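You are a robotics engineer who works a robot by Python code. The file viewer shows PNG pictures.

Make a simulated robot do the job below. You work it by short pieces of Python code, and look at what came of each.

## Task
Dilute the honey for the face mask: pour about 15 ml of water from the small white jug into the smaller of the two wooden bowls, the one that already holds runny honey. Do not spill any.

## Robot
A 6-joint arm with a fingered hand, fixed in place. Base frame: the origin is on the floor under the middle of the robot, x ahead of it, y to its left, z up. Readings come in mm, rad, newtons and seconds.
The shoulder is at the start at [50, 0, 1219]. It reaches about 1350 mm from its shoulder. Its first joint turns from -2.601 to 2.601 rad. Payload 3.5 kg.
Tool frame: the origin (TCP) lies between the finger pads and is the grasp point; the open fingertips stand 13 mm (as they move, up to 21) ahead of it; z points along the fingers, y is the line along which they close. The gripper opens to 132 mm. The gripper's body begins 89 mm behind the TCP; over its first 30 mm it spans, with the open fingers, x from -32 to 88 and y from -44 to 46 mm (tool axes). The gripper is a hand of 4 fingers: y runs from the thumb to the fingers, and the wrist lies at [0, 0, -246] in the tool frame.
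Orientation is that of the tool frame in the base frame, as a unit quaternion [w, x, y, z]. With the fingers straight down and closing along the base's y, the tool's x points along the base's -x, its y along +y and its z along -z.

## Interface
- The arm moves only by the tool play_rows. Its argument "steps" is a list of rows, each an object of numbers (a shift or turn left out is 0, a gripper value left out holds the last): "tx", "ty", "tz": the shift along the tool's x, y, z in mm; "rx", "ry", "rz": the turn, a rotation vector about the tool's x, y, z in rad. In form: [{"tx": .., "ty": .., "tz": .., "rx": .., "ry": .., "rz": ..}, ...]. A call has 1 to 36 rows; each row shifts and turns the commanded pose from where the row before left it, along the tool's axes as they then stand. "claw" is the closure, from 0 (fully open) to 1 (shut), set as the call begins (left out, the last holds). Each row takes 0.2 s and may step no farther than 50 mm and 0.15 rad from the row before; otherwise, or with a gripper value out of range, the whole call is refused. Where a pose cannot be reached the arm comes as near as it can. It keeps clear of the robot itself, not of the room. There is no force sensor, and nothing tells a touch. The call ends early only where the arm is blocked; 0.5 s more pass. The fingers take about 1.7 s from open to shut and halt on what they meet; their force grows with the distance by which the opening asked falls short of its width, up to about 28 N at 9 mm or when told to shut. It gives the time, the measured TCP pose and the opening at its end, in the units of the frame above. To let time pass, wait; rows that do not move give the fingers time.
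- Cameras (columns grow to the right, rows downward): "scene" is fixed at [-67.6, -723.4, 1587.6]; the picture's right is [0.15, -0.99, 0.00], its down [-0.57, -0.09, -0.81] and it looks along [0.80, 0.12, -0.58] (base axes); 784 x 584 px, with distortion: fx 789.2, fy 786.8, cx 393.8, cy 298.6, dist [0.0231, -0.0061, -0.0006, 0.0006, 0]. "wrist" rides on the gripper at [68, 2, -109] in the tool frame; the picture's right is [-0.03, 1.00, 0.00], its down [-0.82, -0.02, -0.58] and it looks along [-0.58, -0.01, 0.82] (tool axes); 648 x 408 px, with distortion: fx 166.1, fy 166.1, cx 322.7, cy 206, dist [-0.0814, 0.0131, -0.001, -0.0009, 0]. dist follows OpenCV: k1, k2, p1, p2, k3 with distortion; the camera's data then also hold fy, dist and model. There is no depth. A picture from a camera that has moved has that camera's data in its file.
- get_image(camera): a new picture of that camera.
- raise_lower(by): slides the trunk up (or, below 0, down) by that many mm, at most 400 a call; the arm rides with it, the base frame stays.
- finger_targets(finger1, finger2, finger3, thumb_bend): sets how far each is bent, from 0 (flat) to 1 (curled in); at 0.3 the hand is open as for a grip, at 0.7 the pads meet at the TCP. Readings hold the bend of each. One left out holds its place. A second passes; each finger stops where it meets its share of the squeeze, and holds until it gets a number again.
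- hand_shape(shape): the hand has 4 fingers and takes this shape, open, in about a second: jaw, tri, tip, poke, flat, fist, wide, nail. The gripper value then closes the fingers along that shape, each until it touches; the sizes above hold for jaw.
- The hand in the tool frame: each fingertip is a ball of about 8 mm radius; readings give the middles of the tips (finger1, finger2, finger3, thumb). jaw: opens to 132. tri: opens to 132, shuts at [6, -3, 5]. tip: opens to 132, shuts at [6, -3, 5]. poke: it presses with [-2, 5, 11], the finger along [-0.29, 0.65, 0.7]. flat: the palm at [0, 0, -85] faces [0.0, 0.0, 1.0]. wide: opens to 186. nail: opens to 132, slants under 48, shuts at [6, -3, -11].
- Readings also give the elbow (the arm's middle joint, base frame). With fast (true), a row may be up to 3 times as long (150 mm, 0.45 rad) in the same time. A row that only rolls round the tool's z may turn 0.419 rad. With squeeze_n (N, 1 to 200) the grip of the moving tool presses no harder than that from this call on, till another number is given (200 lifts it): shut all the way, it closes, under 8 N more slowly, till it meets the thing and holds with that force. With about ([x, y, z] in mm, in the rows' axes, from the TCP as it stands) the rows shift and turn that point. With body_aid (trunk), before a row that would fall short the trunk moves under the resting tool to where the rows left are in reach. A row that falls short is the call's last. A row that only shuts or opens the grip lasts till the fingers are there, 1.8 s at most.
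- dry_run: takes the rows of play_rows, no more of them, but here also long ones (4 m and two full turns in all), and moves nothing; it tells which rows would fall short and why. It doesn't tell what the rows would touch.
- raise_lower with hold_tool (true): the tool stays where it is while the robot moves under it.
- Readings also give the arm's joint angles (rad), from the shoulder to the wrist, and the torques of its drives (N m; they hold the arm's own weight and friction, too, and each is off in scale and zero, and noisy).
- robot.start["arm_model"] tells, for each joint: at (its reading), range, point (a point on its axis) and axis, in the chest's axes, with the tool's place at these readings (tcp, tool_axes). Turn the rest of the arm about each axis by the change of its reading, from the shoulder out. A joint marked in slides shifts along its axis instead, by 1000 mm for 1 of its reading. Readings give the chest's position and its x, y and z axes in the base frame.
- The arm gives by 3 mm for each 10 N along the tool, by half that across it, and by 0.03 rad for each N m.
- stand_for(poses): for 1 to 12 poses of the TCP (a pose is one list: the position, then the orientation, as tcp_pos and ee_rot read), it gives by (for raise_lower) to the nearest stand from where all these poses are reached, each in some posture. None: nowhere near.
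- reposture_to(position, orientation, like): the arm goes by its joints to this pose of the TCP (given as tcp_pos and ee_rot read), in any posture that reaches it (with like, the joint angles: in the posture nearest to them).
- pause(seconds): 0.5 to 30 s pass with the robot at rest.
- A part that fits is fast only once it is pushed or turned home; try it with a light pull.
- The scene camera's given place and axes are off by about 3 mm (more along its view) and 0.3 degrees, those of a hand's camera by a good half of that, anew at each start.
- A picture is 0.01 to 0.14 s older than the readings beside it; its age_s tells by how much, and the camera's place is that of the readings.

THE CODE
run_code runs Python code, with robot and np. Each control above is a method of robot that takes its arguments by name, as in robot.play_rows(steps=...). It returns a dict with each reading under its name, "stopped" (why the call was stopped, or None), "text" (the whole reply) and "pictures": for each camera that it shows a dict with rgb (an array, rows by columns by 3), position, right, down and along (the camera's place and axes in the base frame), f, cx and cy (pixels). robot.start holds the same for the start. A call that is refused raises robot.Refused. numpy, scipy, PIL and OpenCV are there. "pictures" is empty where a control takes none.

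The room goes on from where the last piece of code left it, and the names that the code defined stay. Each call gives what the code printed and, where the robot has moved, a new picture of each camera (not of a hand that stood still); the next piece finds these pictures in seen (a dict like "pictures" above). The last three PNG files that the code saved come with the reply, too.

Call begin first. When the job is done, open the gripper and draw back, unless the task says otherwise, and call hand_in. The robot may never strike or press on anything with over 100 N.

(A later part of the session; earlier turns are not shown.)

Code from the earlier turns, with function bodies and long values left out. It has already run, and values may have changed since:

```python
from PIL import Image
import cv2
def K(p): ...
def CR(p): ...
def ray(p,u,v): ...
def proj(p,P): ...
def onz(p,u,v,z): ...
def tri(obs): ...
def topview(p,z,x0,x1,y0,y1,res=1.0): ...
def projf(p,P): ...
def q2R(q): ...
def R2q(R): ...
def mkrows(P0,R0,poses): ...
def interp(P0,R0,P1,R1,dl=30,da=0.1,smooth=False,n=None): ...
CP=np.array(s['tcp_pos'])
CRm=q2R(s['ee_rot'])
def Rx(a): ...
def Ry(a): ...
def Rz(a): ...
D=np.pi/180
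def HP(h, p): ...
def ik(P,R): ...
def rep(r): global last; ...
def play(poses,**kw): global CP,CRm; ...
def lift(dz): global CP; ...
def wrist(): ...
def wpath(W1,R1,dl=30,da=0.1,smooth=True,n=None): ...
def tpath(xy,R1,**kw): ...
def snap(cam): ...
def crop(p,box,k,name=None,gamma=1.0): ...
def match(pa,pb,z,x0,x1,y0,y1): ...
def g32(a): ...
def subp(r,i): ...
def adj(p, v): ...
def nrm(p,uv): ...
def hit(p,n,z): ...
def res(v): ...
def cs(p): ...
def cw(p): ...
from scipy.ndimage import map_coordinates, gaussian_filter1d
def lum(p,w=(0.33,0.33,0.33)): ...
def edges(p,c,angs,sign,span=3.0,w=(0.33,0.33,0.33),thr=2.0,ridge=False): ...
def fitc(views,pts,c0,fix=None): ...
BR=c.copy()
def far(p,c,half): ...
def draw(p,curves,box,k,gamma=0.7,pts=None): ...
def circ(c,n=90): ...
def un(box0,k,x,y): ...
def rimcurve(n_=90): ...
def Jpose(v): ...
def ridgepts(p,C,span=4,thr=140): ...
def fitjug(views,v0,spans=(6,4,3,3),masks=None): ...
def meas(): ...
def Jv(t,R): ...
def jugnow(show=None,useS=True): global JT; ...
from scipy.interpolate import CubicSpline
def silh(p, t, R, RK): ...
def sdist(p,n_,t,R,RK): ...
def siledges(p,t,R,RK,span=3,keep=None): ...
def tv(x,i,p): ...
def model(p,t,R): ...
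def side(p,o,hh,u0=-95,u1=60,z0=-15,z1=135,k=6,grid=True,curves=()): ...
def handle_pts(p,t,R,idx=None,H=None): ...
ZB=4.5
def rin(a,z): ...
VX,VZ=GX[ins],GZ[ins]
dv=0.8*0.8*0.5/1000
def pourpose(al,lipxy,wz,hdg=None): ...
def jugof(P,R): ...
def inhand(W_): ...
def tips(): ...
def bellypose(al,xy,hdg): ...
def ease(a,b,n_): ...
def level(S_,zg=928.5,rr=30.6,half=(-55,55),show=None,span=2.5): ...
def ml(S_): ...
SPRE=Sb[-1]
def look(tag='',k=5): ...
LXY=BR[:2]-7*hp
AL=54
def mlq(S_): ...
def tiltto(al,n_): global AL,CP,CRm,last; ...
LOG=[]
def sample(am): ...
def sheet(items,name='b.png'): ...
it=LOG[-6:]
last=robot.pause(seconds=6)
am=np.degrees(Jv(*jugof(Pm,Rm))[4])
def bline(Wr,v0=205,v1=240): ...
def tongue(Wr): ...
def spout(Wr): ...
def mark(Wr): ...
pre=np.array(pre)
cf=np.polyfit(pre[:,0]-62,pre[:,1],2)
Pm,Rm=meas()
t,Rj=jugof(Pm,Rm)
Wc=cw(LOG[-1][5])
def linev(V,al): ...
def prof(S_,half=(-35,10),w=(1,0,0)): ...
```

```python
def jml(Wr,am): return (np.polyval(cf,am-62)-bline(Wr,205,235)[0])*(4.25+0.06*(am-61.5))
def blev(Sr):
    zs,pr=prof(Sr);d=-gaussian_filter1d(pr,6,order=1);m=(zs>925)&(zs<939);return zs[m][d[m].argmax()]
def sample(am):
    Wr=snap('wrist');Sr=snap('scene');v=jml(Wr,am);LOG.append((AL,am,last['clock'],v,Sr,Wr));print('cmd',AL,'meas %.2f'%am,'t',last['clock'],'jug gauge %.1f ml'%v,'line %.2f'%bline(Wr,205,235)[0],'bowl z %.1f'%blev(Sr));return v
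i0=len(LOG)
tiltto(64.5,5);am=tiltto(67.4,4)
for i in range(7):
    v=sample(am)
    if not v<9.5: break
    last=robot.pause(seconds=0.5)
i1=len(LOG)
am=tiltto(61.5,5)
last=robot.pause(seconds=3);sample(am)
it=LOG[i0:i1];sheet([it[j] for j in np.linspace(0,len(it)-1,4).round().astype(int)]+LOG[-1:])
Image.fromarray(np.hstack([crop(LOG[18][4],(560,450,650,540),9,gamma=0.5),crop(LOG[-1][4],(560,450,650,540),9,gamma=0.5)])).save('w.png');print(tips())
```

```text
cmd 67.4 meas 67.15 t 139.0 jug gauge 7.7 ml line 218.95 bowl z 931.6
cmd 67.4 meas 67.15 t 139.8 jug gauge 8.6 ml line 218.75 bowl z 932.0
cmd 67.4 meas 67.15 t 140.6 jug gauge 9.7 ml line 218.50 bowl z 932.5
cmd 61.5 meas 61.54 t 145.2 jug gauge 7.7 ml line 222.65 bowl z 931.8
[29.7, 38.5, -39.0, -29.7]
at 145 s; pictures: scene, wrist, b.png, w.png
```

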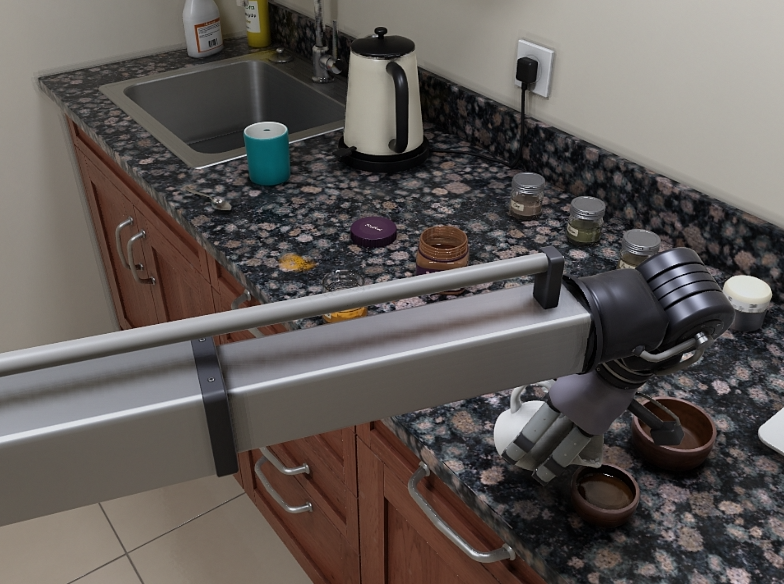

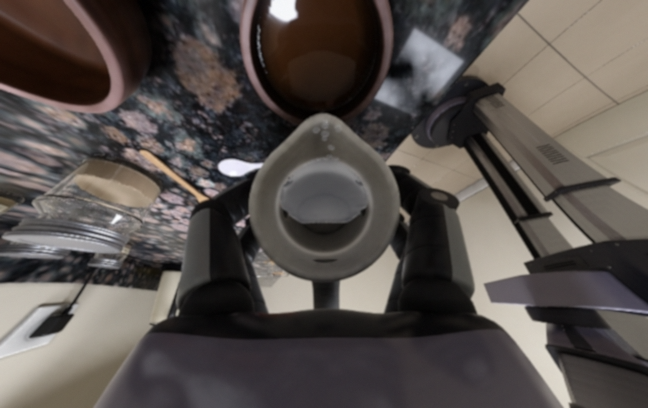

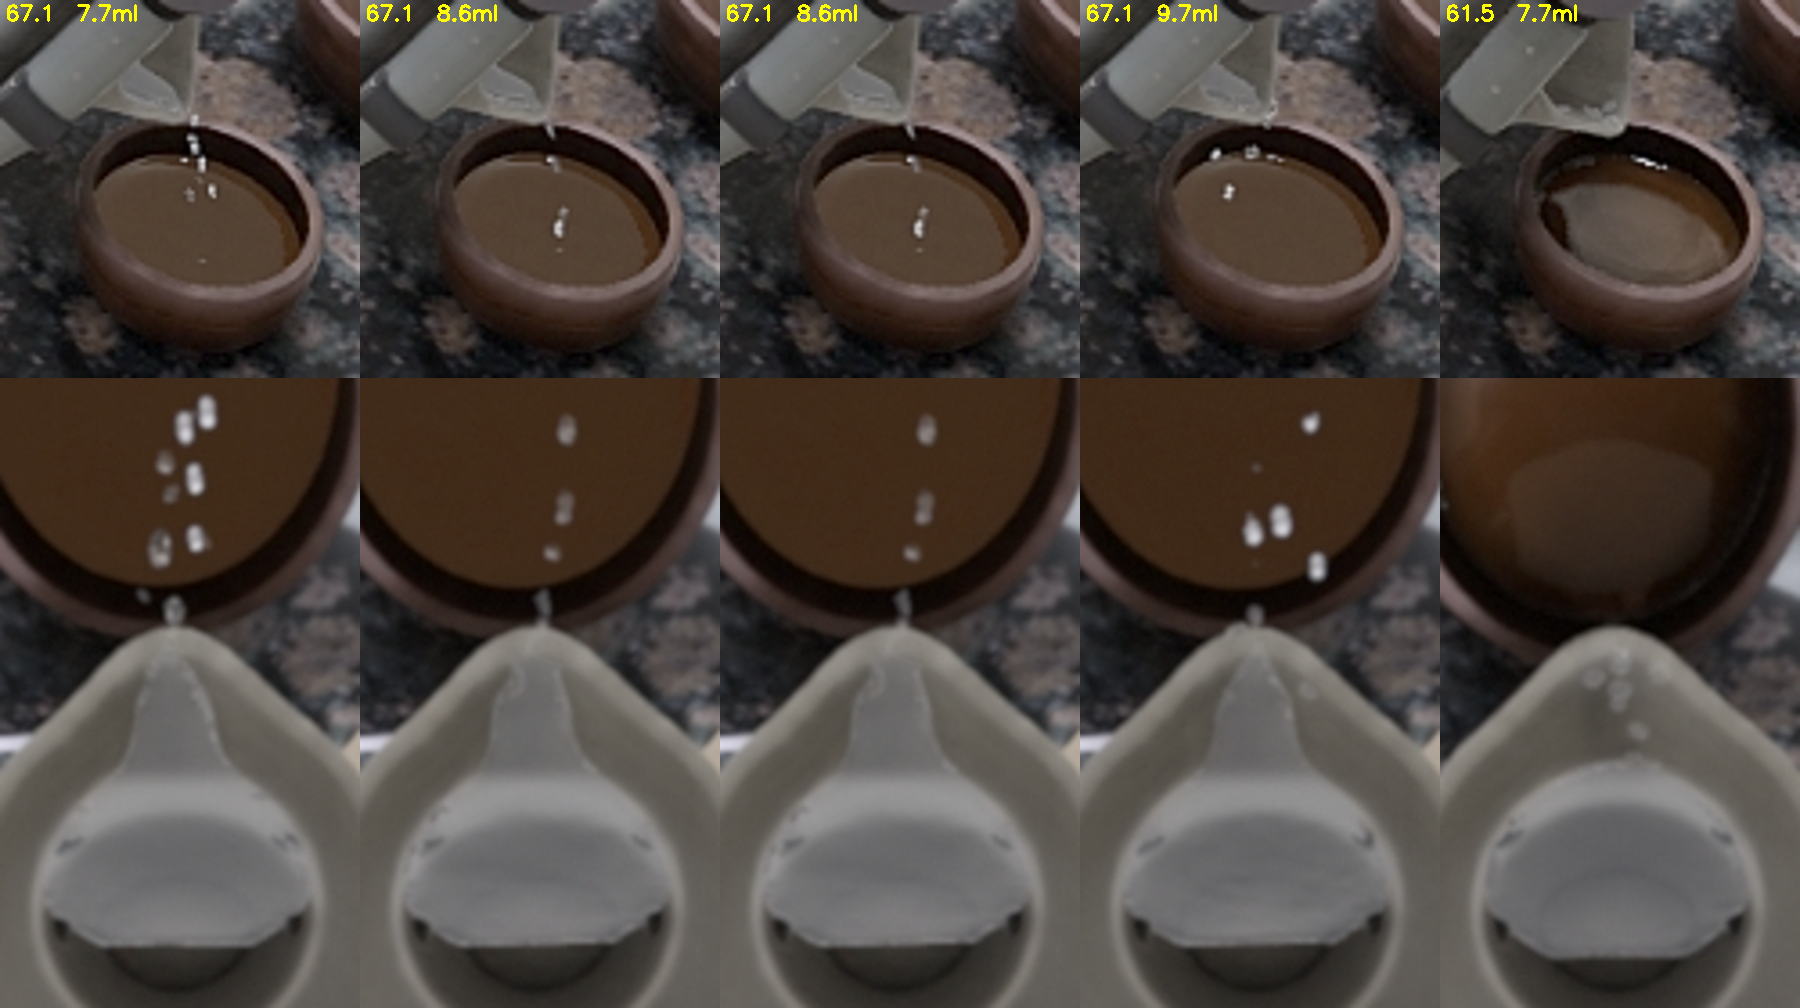

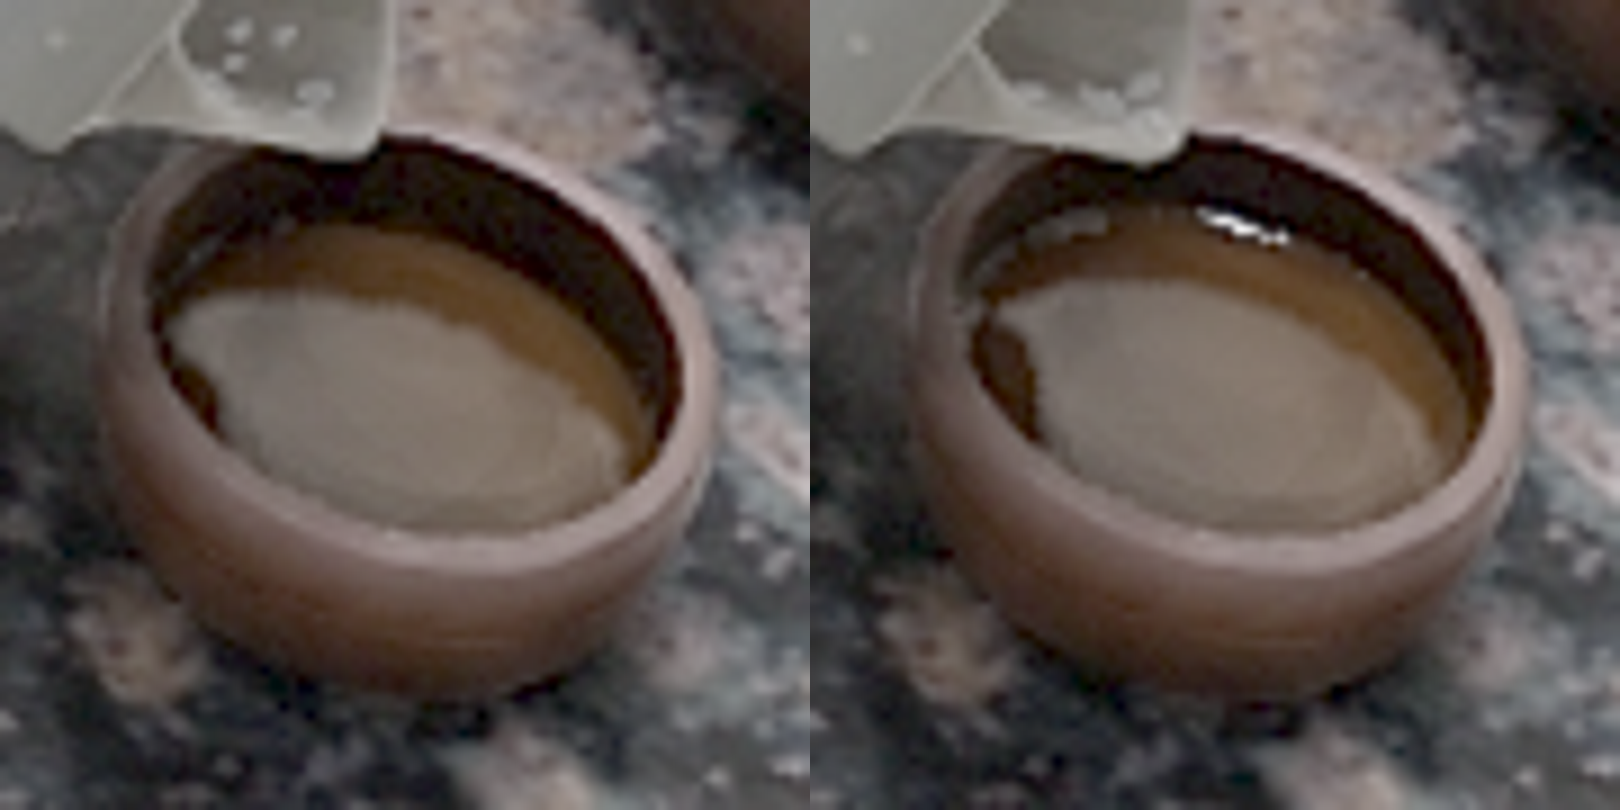

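```python
def lin(p):
    q=dict(p);q['rgb']=(255*(p['rgb']/255.)**2.2)*4;return q
def vis(p,c,an):
    uv=projf(p,np.c_[c[0]+c[3]*np.cos(an),c[1]+c[3]*np.sin(an),0*an+c[2]]);return an[(uv[:,1]>6)&((uv[:,1]<100)|((np.abs(uv[:,0]-323)>32)&(uv[:,1]<118)))]
def joint(i,zg,f=lambda p:p,thr=1.0):
    Sr,Wr=LOG[i][4:6];W_=f(cw(Wr));S_=f(cs(Sr))
    an=vis(W_,BR,np.arange(0,360,3)*D);pr=edges(W_,BR,an,+1,span=2.5,w=(1,0,0),thr=thr)
    cr,e=fitc([W_],[pr],BR,fix={3:BR[3]})
    W2_=dict(W_);W2_['position']=W_['position']-(cr-BR)[:3]
    c=np.array([BR[0],BR[1],zg,30.6]);an=vis(W2_,c,np.arange(0,360,3)*D)
    d=BR[:2]-S_['position'][:2];a0=np.arctan2(d[1],d[0])
    for it in range(2):
        pw=edges(W2_,c,an,-1,span=1.5,w=(1,0,0),thr=thr);ps_=edges(S_,c,a0+np.arange(-62,-8,1.5)*D,-1,span=2,w=(1,0,0),thr=thr)
        c,e2=fitc([W2_,S_],[pw,ps_],c,fix={0:BR[0],1:BR[1]})
    cS,_=fitc([S_],[ps_],c,fix={0:BR[0],1:BR[1],3:30.6});cW,_=fitc([W2_],[pw],c,fix={0:BR[0],1:BR[1],3:30.6})
    print(i,'cam corr',(cr-BR)[:3],'z,r',c[2:],'res',round(e2,2),len(pw),len(ps_),'| r fixed: scene z %.2f wrist z %.2f'%(cS[2],cW[2]))
for f in (lambda p:p,lin):
    for i in (9,10,11,12): joint(i,928.5,f)
    for i in (19,20,21): joint(i,932,f)
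    print()
Image.fromarray(np.hstack([crop(LOG[12][5],(235,0,410,150),5,gamma=0.5),crop(LOG[21][5],(235,0,410,150),5,gamma=0.5)])).save('w.png')
Image.fromarray(np.hstack([crop(LOG[12][4],(560,450,650,540),9,gamma=0.5),crop(LOG[21][4],(560,450,650,540),9,gamma=0.5)])).save('b.png')
```

```text
9 cam corr [-1.001 -1.824  1.357] z,r [929.343  29.987] res 0.09 61 36 | r fixed: scene z 928.57 wrist z 927.66
10 cam corr [-0.566 -2.972  0.071] z,r [929.298  30.004] res 0.1 62 36 | r fixed: scene z 928.57 wrist z 927.68
11 cam corr [-0.33  -2.213  0.298] z,r [929.336  29.993] res 0.1 62 36 | r fixed: scene z 928.57 wrist z 927.79
12 cam corr [ 0.07  -3.345  0.704] z,r [929.373  29.934] res 0.09 71 36 | r fixed: scene z 928.58 wrist z 927.79
19 cam corr [-0.566 -2.74   0.148] z,r [932.012  30.256] res 0.1 78 36 | r fixed: scene z 931.64 wrist z 931.22
20 cam corr [-0.604 -2.763  0.137] z,r [932.304  30.502] res 0.1 78 36 | r fixed: scene z 932.22 wrist z 932.06
21 cam corr [-0.596 -2.812  0.118] z,r [932.81   30.486] res 0.1 75 36 | r fixed: scene z 932.70 wrist z 932.54

9 cam corr [-1.127 -2.06   2.441] z,r [929.701  29.315] res 0.12 60 36 | r fixed: scene z 928.21 wrist z 925.84
10 cam corr [-0.677 -3.26   1.098] z,r [929.711  29.299] res 0.11 61 36 | r fixed: scene z 928.21 wrist z 925.96
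11 cam corr [-0.487 -2.473  1.406] z,r [929.74   29.266] res 0.11 62 36 | r fixed: scene z 928.21 wrist z 926.01
12 cam corr [-0.092 -3.607  1.845] z,r [929.803  29.162] res 0.19 69 36 | r fixed: scene z 928.20 wrist z 926.08
19 cam corr [-0.697 -3.034  1.151] z,r [932.202  29.669] res 0.1 77 36 | r fixed: scene z 931.24 wrist z 930.04
20 cam corr [-0.739 -3.069  1.165] z,r [932.515  29.899] res 0.11 78 36 | r fixed: scene z 931.89 wrist z 930.84
21 cam corr [-0.757 -3.128  1.153] z,r [933.003  29.891] res 0.1 75 36 | r fixed: scene z 932.33 wrist z 931.29
at 145 s; pictures: w.png, b.png
```

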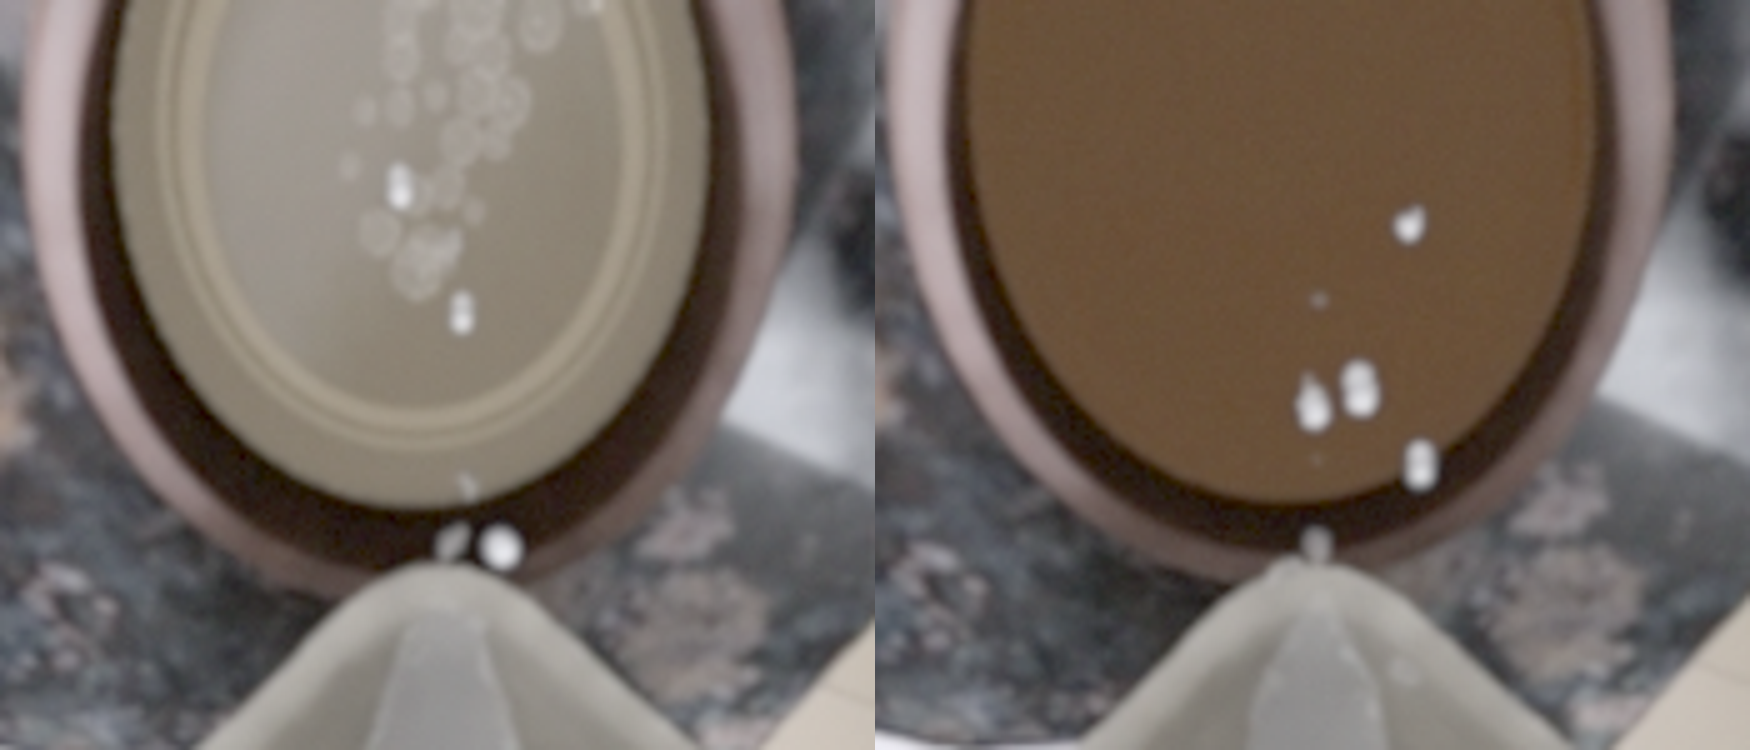

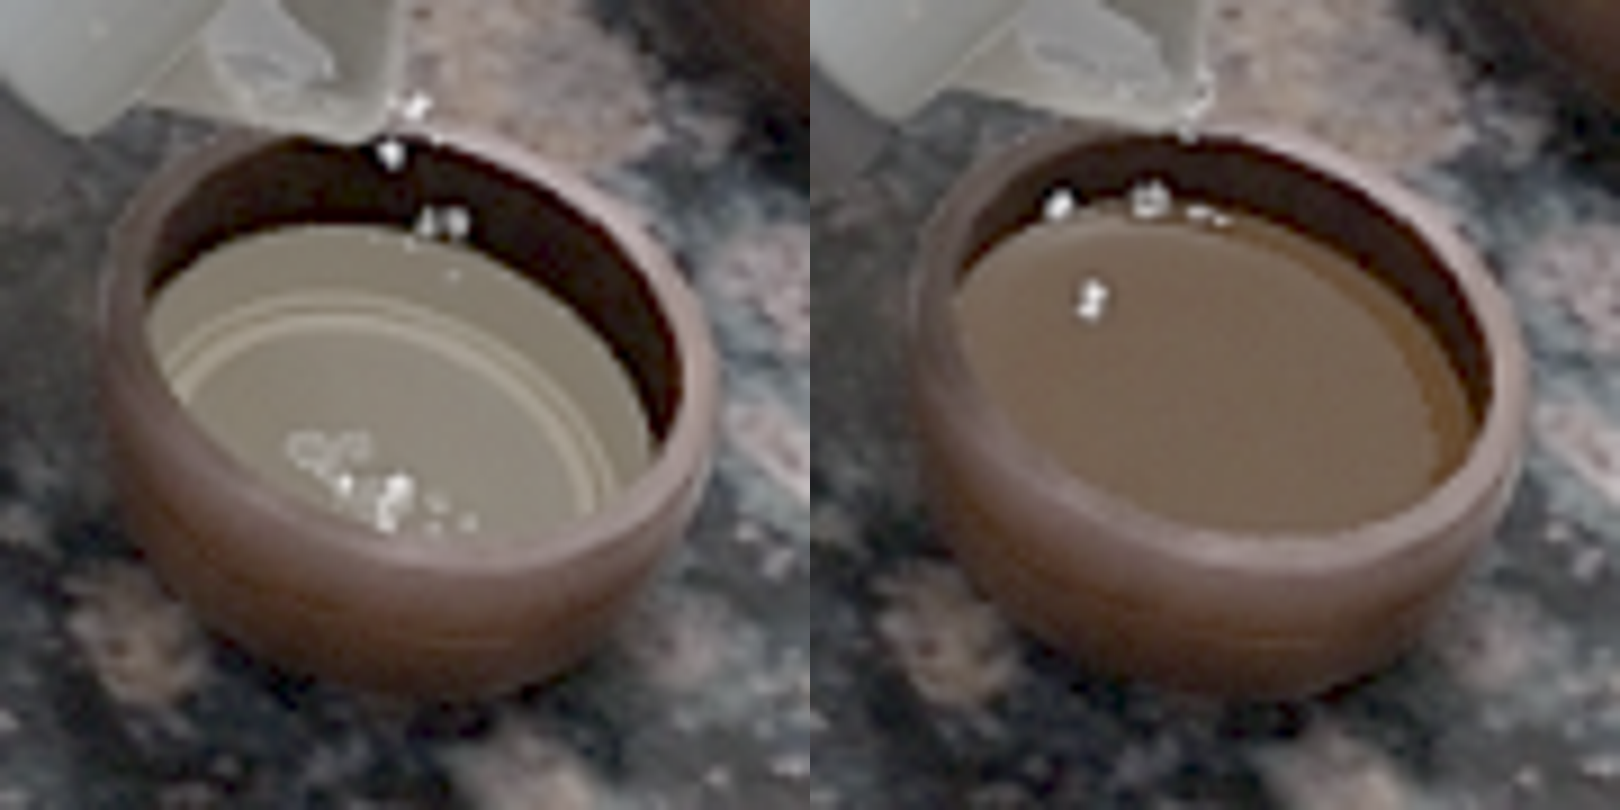

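```python
i0=len(LOG)
for al in (62.1,62.8,63.5,64.2,64.9,65.6):
    am=tiltto(al,3);sample(am);print('    tongue %.1f'%tongue(LOG[-1][5]))
am=tiltto(63,4)
ims=[[np.array(crop(LOG[j][5],(275,105,375,240),3,gamma=0.7)).copy() for j in js] for js in (range(6,12),range(i0,i0+6))]
for row,js in zip(ims,(range(6,12),range(i0,i0+6))):
    for im,j in zip(row,js): cv2.putText(im,'%.2f'%LOG[j][1],(5,20),0,0.7,(255,255,0),2)
Image.fromarray(np.vstack([np.hstack(r_) for r_ in ims])).save('w.png')
```

```text
cmd 62.1 meas 61.82 t 145.9 jug gauge 10.0 ml line 221.90 bowl z 931.8
    tongue 157.0
cmd 62.8 meas 62.45 t 147.1 jug gauge 11.8 ml line 221.05 bowl z 931.8
    tongue 156.9
cmd 63.5 meas 63.60 t 148.2 jug gauge 8.8 ml line 220.95 bowl z 931.8
    tongue 155.3
cmd 64.2 meas 64.20 t 149.4 jug gauge 8.1 ml line 220.70 bowl z 931.7
    tongue 156.2
cmd 64.9 meas 64.89 t 150.5 jug gauge 8.8 ml line 220.10 bowl z 931.7
    tongue 154.2
cmd 65.6 meas 65.62 t 151.9 jug gauge 9.4 ml line 219.50 bowl z 931.7
    tongue 149.1
at 153 s; pictures: scene, wrist, w.png
```

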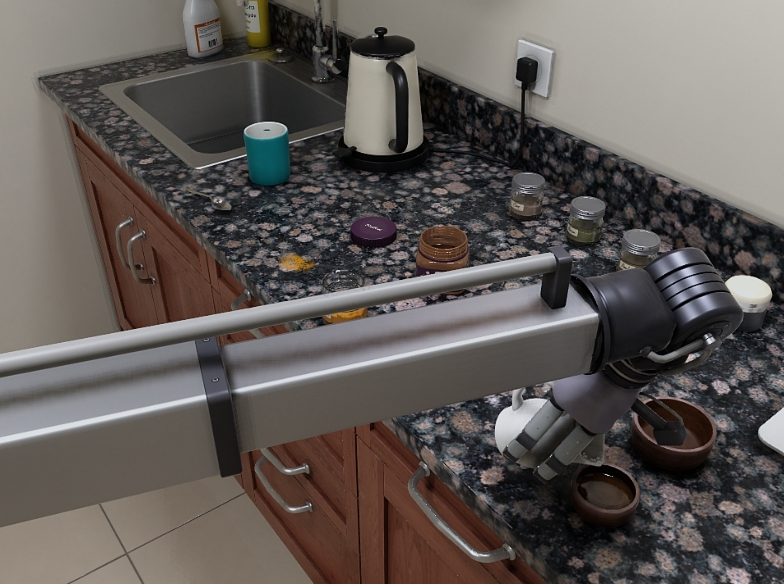

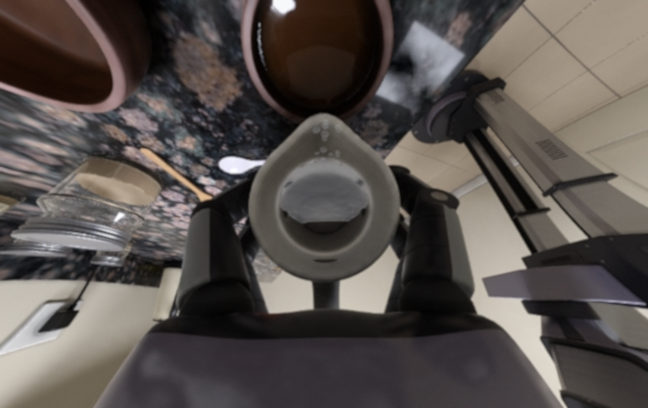

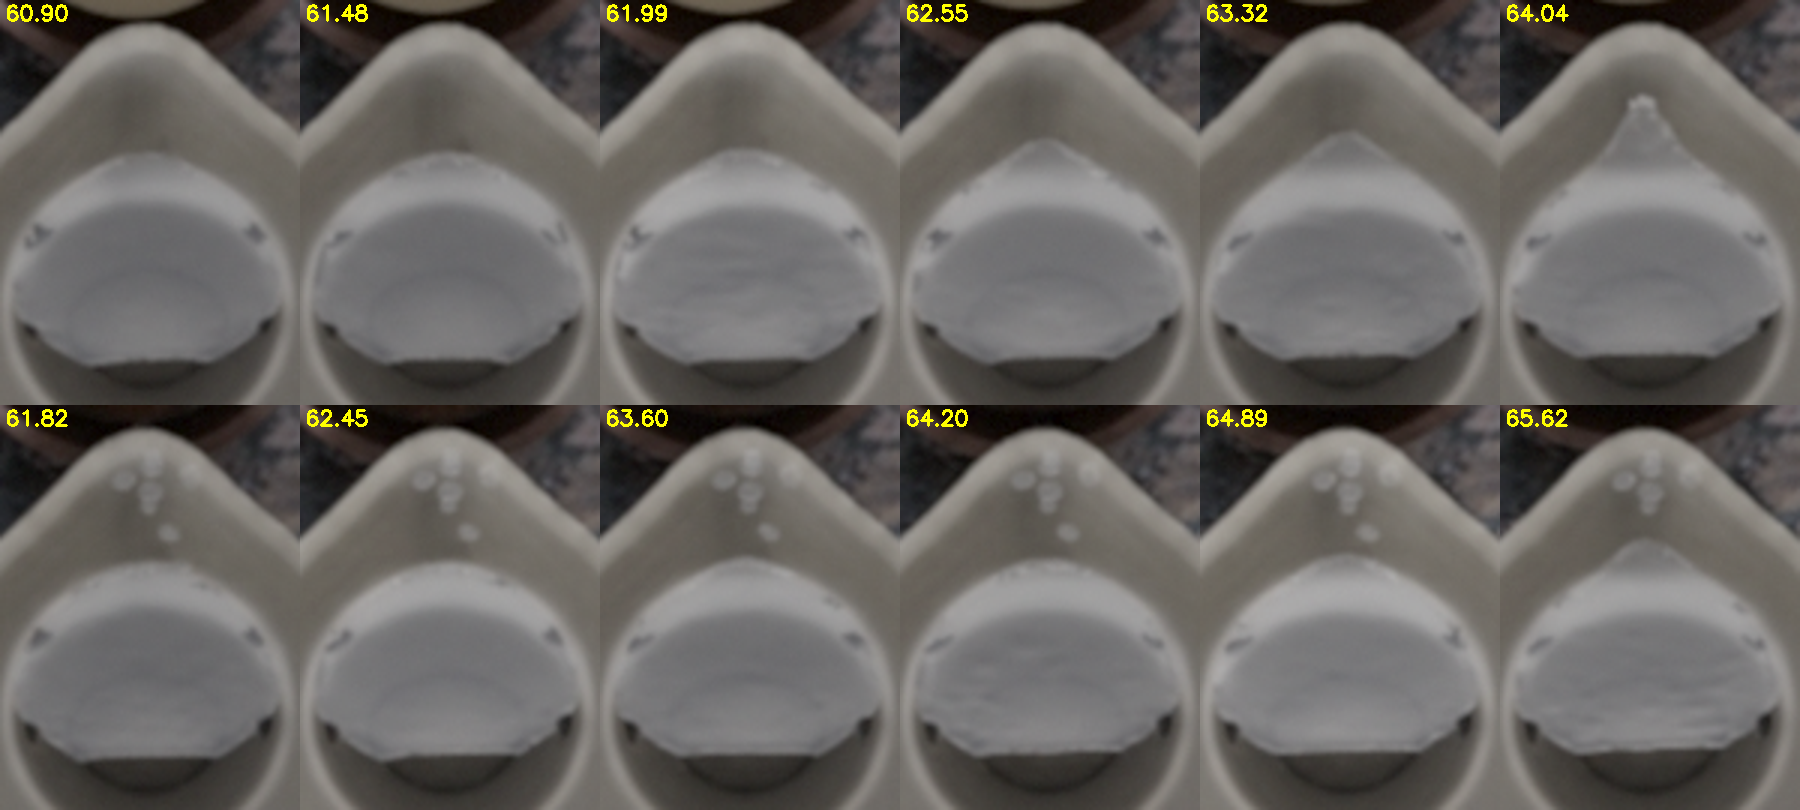

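```python
i0=len(LOG)
tiltto(66,5);am=tiltto(68.2,4)
for i in range(12):
    v=sample(am);bz=blev(LOG[-1][4]);vb=(bz-928.5)/0.41
    est=0.5*(v+vb) if abs(v-vb)<3 else v
    if not est<13.7: break
    if est<12.7: last=robot.pause(seconds=0.5)
i1=len(LOG)
am=tiltto(62,5)
last=robot.pause(seconds=3);sample(am)
it=LOG[i0:i1];sheet([it[j] for j in np.linspace(0,len(it)-1,4).round().astype(int)]+LOG[-1:])
Image.fromarray(np.hstack([crop(LOG[22][4],(560,450,650,540),9,gamma=0.5),crop(LOG[-1][4],(560,450,650,540),9,gamma=0.5)])).save('w.png');print(tips())
joint(i1-1,934)
```

```text
cmd 68.2 meas 68.08 t 156.3 jug gauge 14.0 ml line 217.05 bowl z 933.2
cmd 68.2 meas 68.08 t 156.3 jug gauge 14.0 ml line 217.05 bowl z 933.4
cmd 68.2 meas 68.08 t 156.3 jug gauge 14.0 ml line 217.05 bowl z 933.7
cmd 68.2 meas 68.08 t 156.3 jug gauge 14.5 ml line 216.95 bowl z 934.1
cmd 62 meas 62.22 t 161.7 jug gauge 11.4 ml line 221.30 bowl z 931.2
[29.7, 38.5, -39.0, -29.7]
32 cam corr [ 0.088 -1.756  0.958] z,r [934.189  30.479] res 0.1 74 36 | r fixed: scene z 934.10 wrist z 933.88
at 162 s; pictures: scene, wrist, b.png, w.png
```

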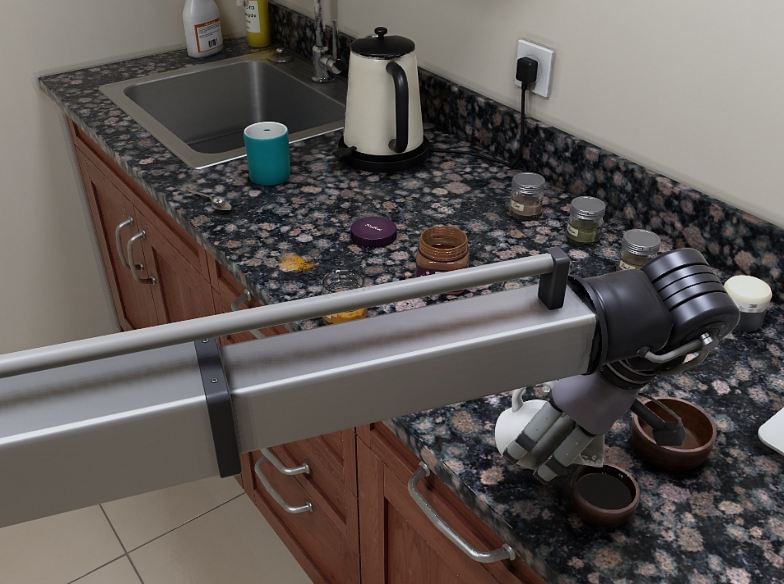

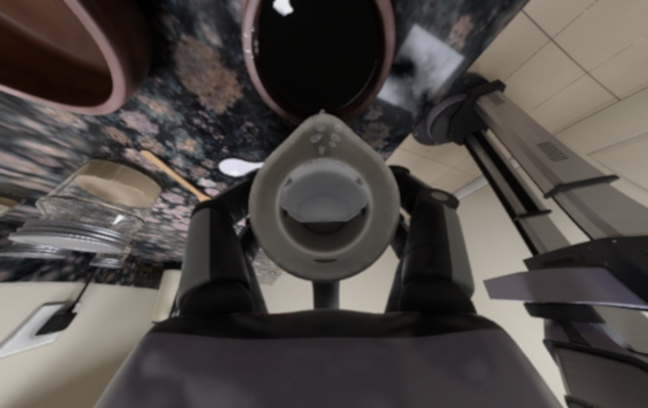

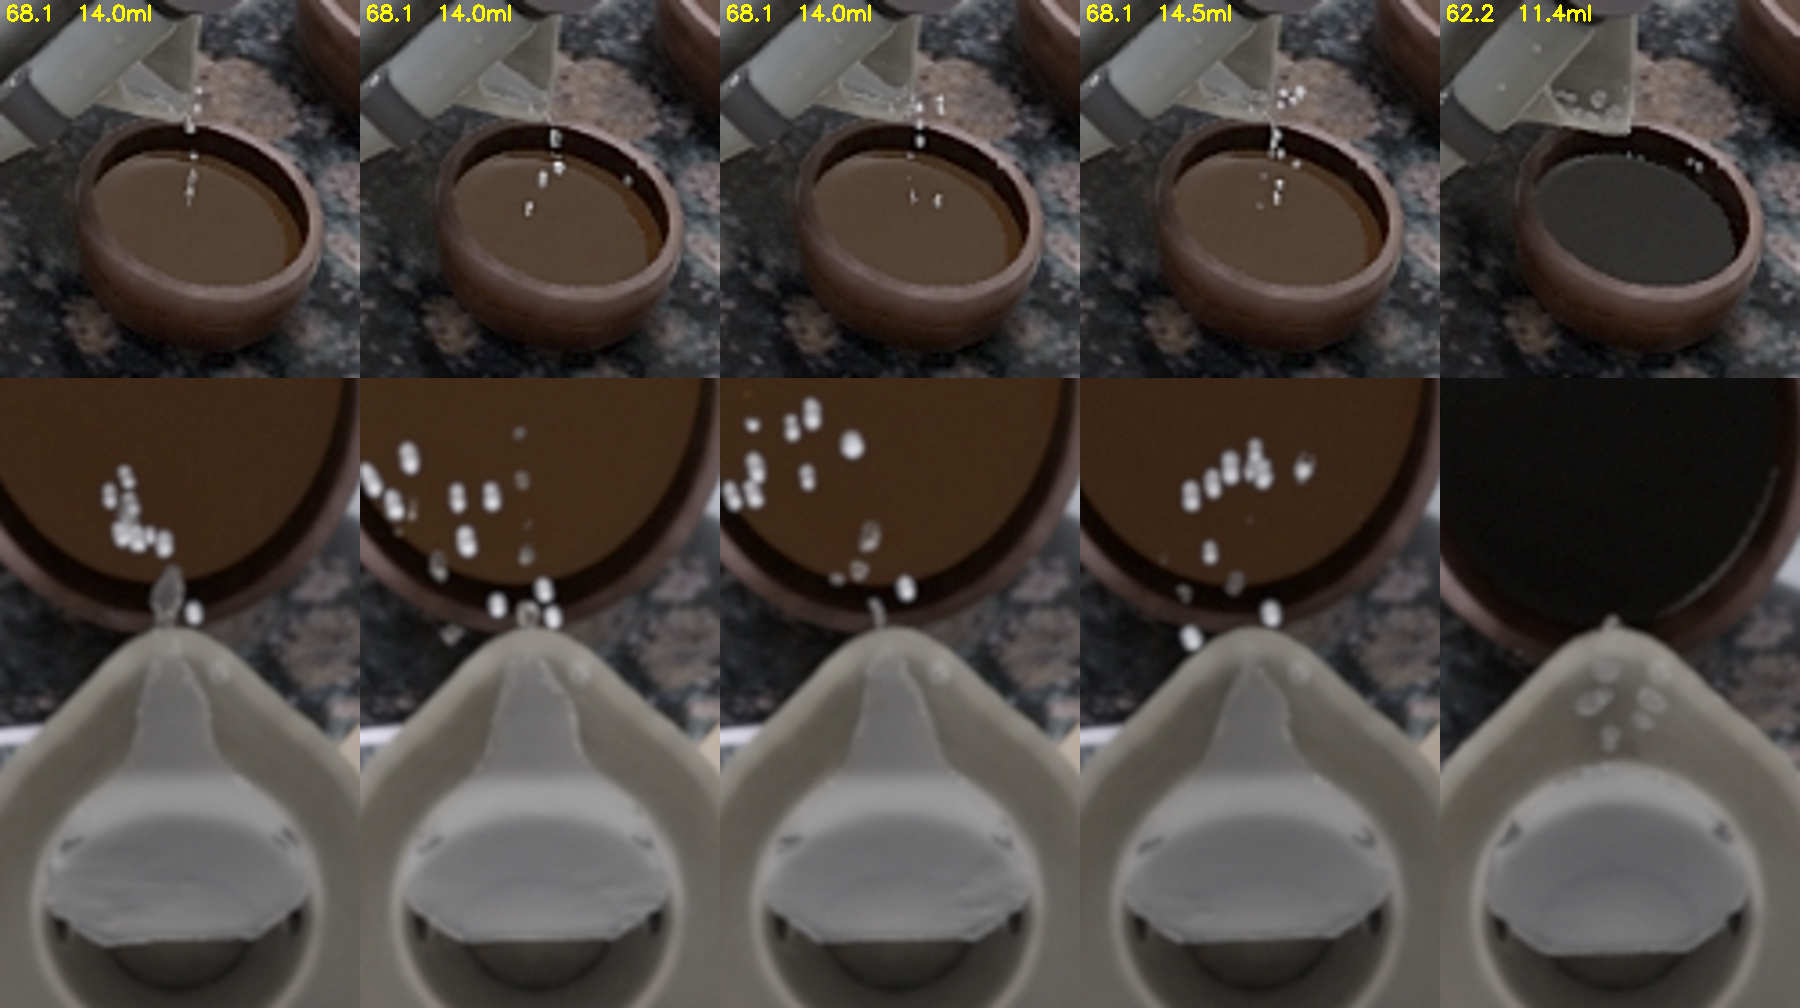

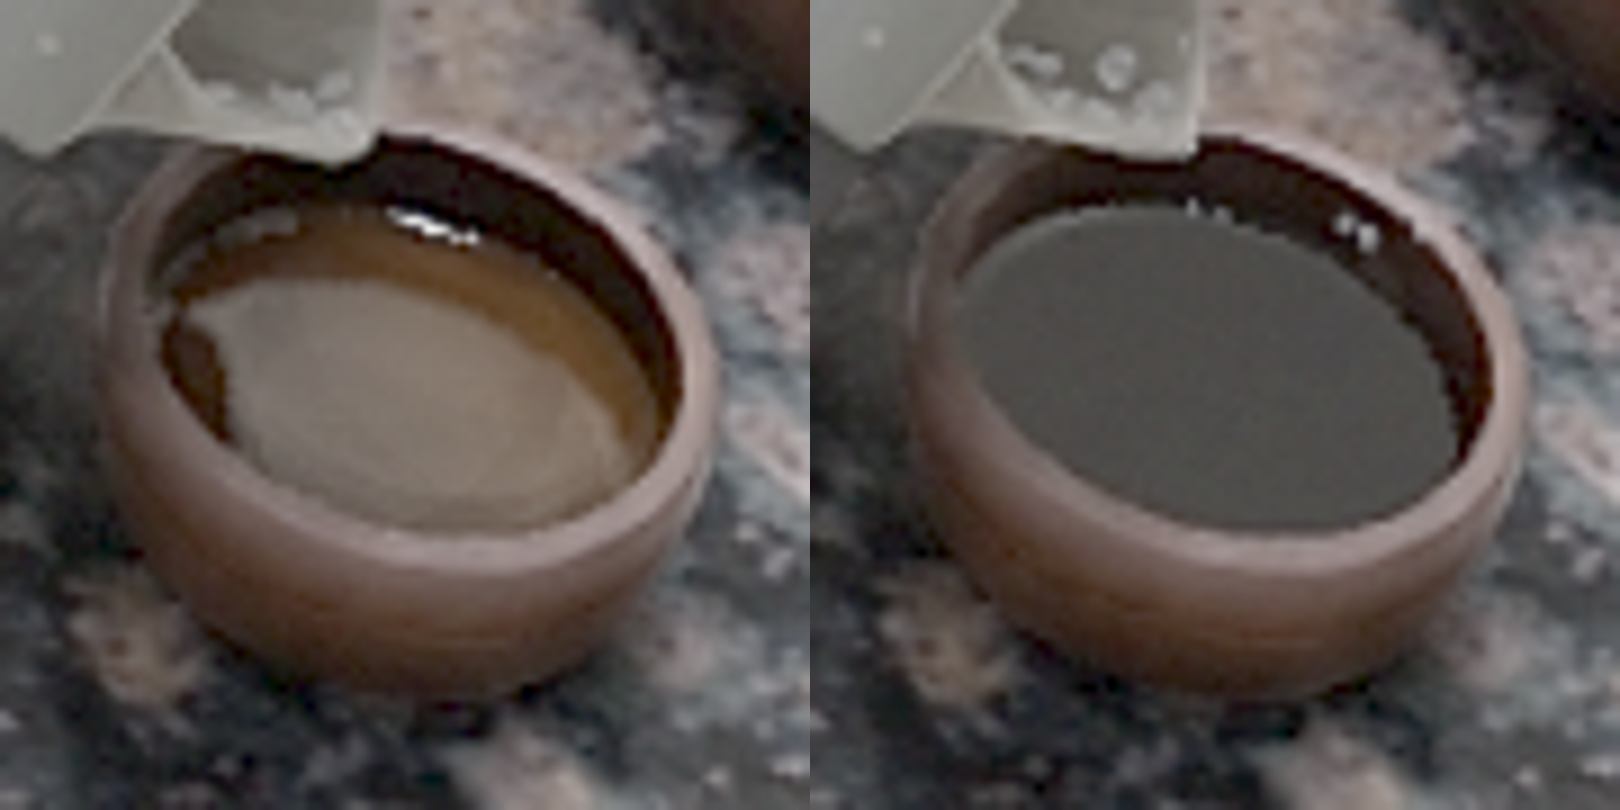

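```python
i0=len(LOG)
for al in (62.8,63.5,64.2,64.9,65.5,66.1):
    am=tiltto(al,3);sample(am);print('    tongue %.1f'%tongue(LOG[-1][5]))
am=tiltto(61.5,5);sample(am)
print('mean jug gauge',np.mean([x[3] for x in LOG[i0:i0+6]]))
ims=[[np.array(crop(LOG[j][5],(275,105,375,240),3,gamma=0.7)).copy() for j in js] for js in (range(6,12),range(i0,i0+6))]
for row,js in zip(ims,(range(6,12),range(i0,i0+6))):
    for im,j in zip(row,js): cv2.putText(im,'%.2f'%LOG[j][1],(5,20),0,0.7,(255,255,0),2)
Image.fromarray(np.vstack([np.hstack(r_) for r_ in ims])).save('w.png')
def avg(ps):
    q=dict(ps[0]);q['rgb']=np.mean([p['rgb'] for p in ps],0).astype(np.uint8);return q
Sa=avg([x[4] for x in LOG[i0:]])
for w in ((1,0,0),(0,1,0),(1,0,-1)):
    zs,pr=prof(Sa,(-35,35),w);print(w,pr[80:190:5].round(1))
Wr=LOG[-1][5];W_=cw(Wr);an=vis(W_,BR,np.arange(0,360,3)*D);cr,e=fitc([W_],[edges(W_,BR,an,+1,span=2.5,w=(1,0,0),thr=1)],BR,fix={3:BR[3]});W_['position']=W_['position']-(cr-BR)[:3]
cs_=[circ([BR[0],BR[1],929.33,30.0],50),circ([BR[0],BR[1],934.5,30.55],50)]
Image.fromarray(np.hstack([draw(cs(Sa),cs_,(560,450,650,540),9,gamma=0.45),draw(W_,cs_,(235,0,405,162),5,gamma=0.45)])).save('b.png')
```

```text
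cmd 62.8 meas 62.51 t 162.6 jug gauge 13.5 ml line 220.60 bowl z 931.2
    tongue 157.1
cmd 63.5 meas 63.25 t 163.6 jug gauge 13.7 ml line 220.05 bowl z 931.2
    tongue 156.9
cmd 64.2 meas 63.86 t 164.5 jug gauge 13.1 ml line 219.80 bowl z 931.2
    tongue 156.9
cmd 64.9 meas 64.83 t 166.0 jug gauge 13.0 ml line 219.20 bowl z 931.2
    tongue 155.8
cmd 65.5 meas 65.38 t 167.2 jug gauge 13.2 ml line 218.80 bowl z 931.2
    tongue 156.0
cmd 66.1 meas 66.02 t 168.3 jug gauge 13.9 ml line 218.25 bowl z 931.2
    tongue 153.4
cmd 61.5 meas 61.34 t 169.9 jug gauge 12.3 ml line 221.70 bowl z 931.2
mean jug gauge 13.399701903158821
(1, 0, 0) [23.1 23.9 25.2 26.4 27.2 26.5 23.7 18.9 13.7  9.4  6.6  5.2  4.5  4.   3.9  4.7  6.4  8.5 10.7 12.7 14.3 15. ]
(0, 1, 0) [21.8 22.7 24.  25.3 26.1 25.4 22.4 17.6 12.3  7.9  5.   3.4  2.6  1.8  1.6  2.2  3.7  5.7  7.9  9.9 11.4 12. ]
(1, 0, -1) [2.4 2.4 2.3 2.3 2.3 2.3 2.3 2.3 2.3 2.3 2.3 2.4 2.6 2.8 3.  3.1 3.2 3.4 3.4 3.5 3.6 3.7]
at 170 s; pictures: scene, wrist, w.png, b.png
```

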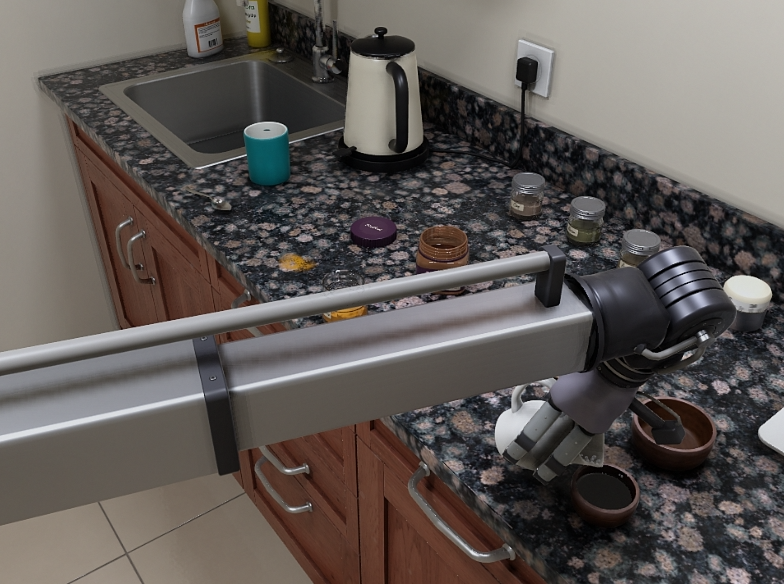

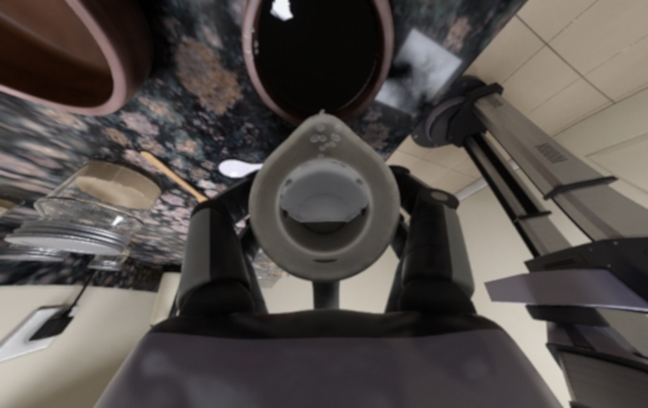

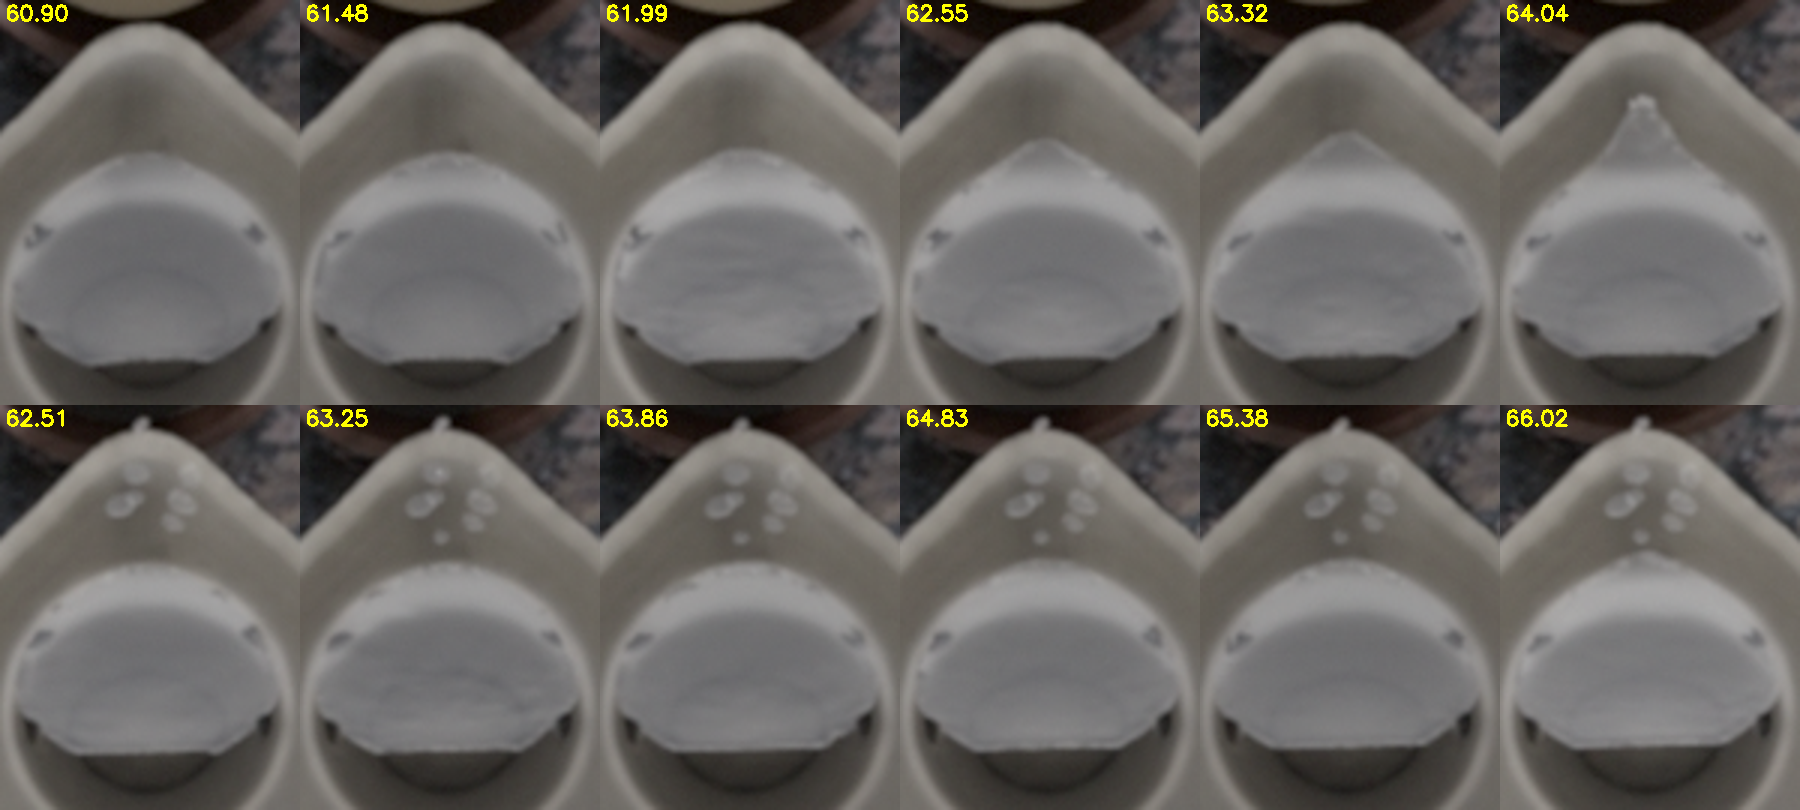

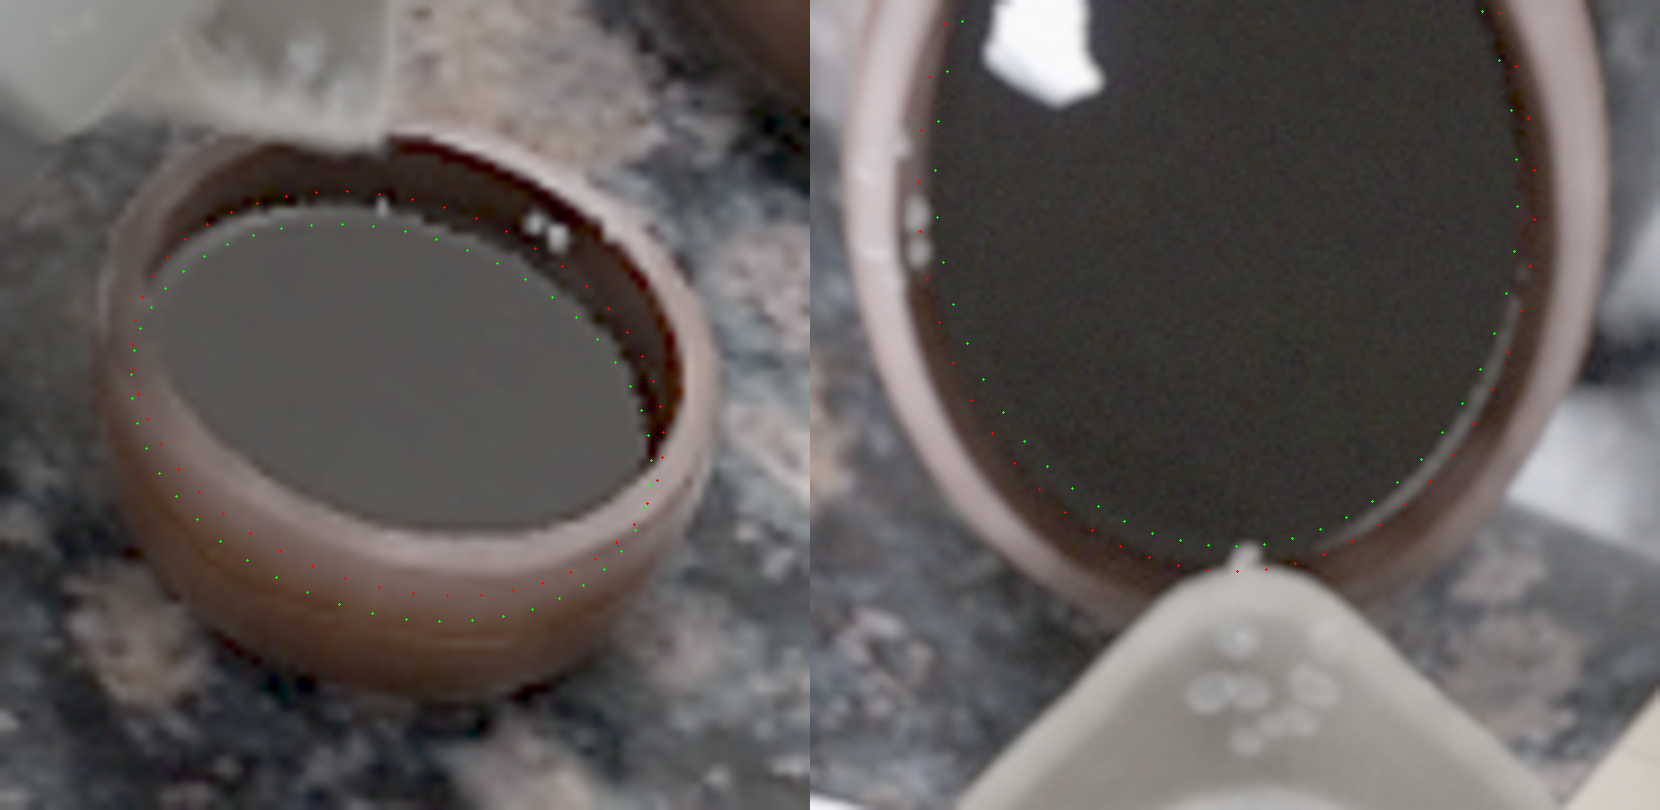

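```python
tiltto(59,4);lift(1228-wrist()[2]);WZ=wrist()[2]
ps=[pourpose(x,LXY,WZ) for x in ease(AL,0,32)]
print(max(ik(*x)['q7'] for x in ps),robot.dry_run(steps=mkrows(CP,CRm,ps))['text'])
play(ps);AL=0;print(tips())
lift(1265-wrist()[2]);rep(robot.pause(seconds=2))
Pm,Rm=meas();t,Rj=jugof(Pm,Rm);Sr=snap('scene');Wr=snap('wrist')
Image.fromarray(np.hstack([crop(SPRE,(500,400,700,570),4.5,gamma=0.7),crop(Sr,(500,400,700,570),4.5,gamma=0.7)])).save('b.png')
Image.fromarray(np.hstack([draw(cs(Sr),model(cs(Sr),t,Rj),(490,280,650,440),5,gamma=0.8),crop(Wr,(225,95,425,295),4)])).save('w.png')
```

```text
t 172.9 stop None tcp [ 547.1 -793.8  998.4] err [-0.093  2.226 -0.515] rot err [0.006 0.001 0.005] w 51.8 q [1.086, 0.0, 0.246, 0.264, 0.297, -1.796, 2.515] chest 1229.1
2.747 every row is in reach
fingertips at the last pose, as now bent (base frame): [[497.0, -831.0, 1040.0], [502.0, -802.0, 1017.0], [572.0, -834.0, 1017.0], [551.0, -857.0, 1041.0]]
t 180.0 stop None tcp [ 531.9 -827.8 1033. ] err [ 0.362  3.389 -0.179] rot err [0.001 0.    0.004] w 51.8 q [0.904, 0.0, 0.192, 0.208, -0.602, -1.286, 2.756] chest 1229.4
[29.7, 38.5, -39.0, -29.7]
t 180.9 stop None tcp [ 530.9 -827.7 1070.9] err [-0.638  3.489  0.721] rot err [0.001 0.    0.004] w 51.8 q [0.904, 0.0, 0.19, 0.208, -0.602, -1.286, 2.756] chest 1266.2
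t 182.9 stop None tcp [ 531.2 -829.1 1070.2] err [-0.338  2.089  0.021] rot err [0.001 0.    0.004] w 51.8 q [0.904, 0.0, 0.19, 0.208, -0.602, -1.286, 2.756] chest 1266.7
at 183 s; pictures: scene, wrist, b.png, w.png
```

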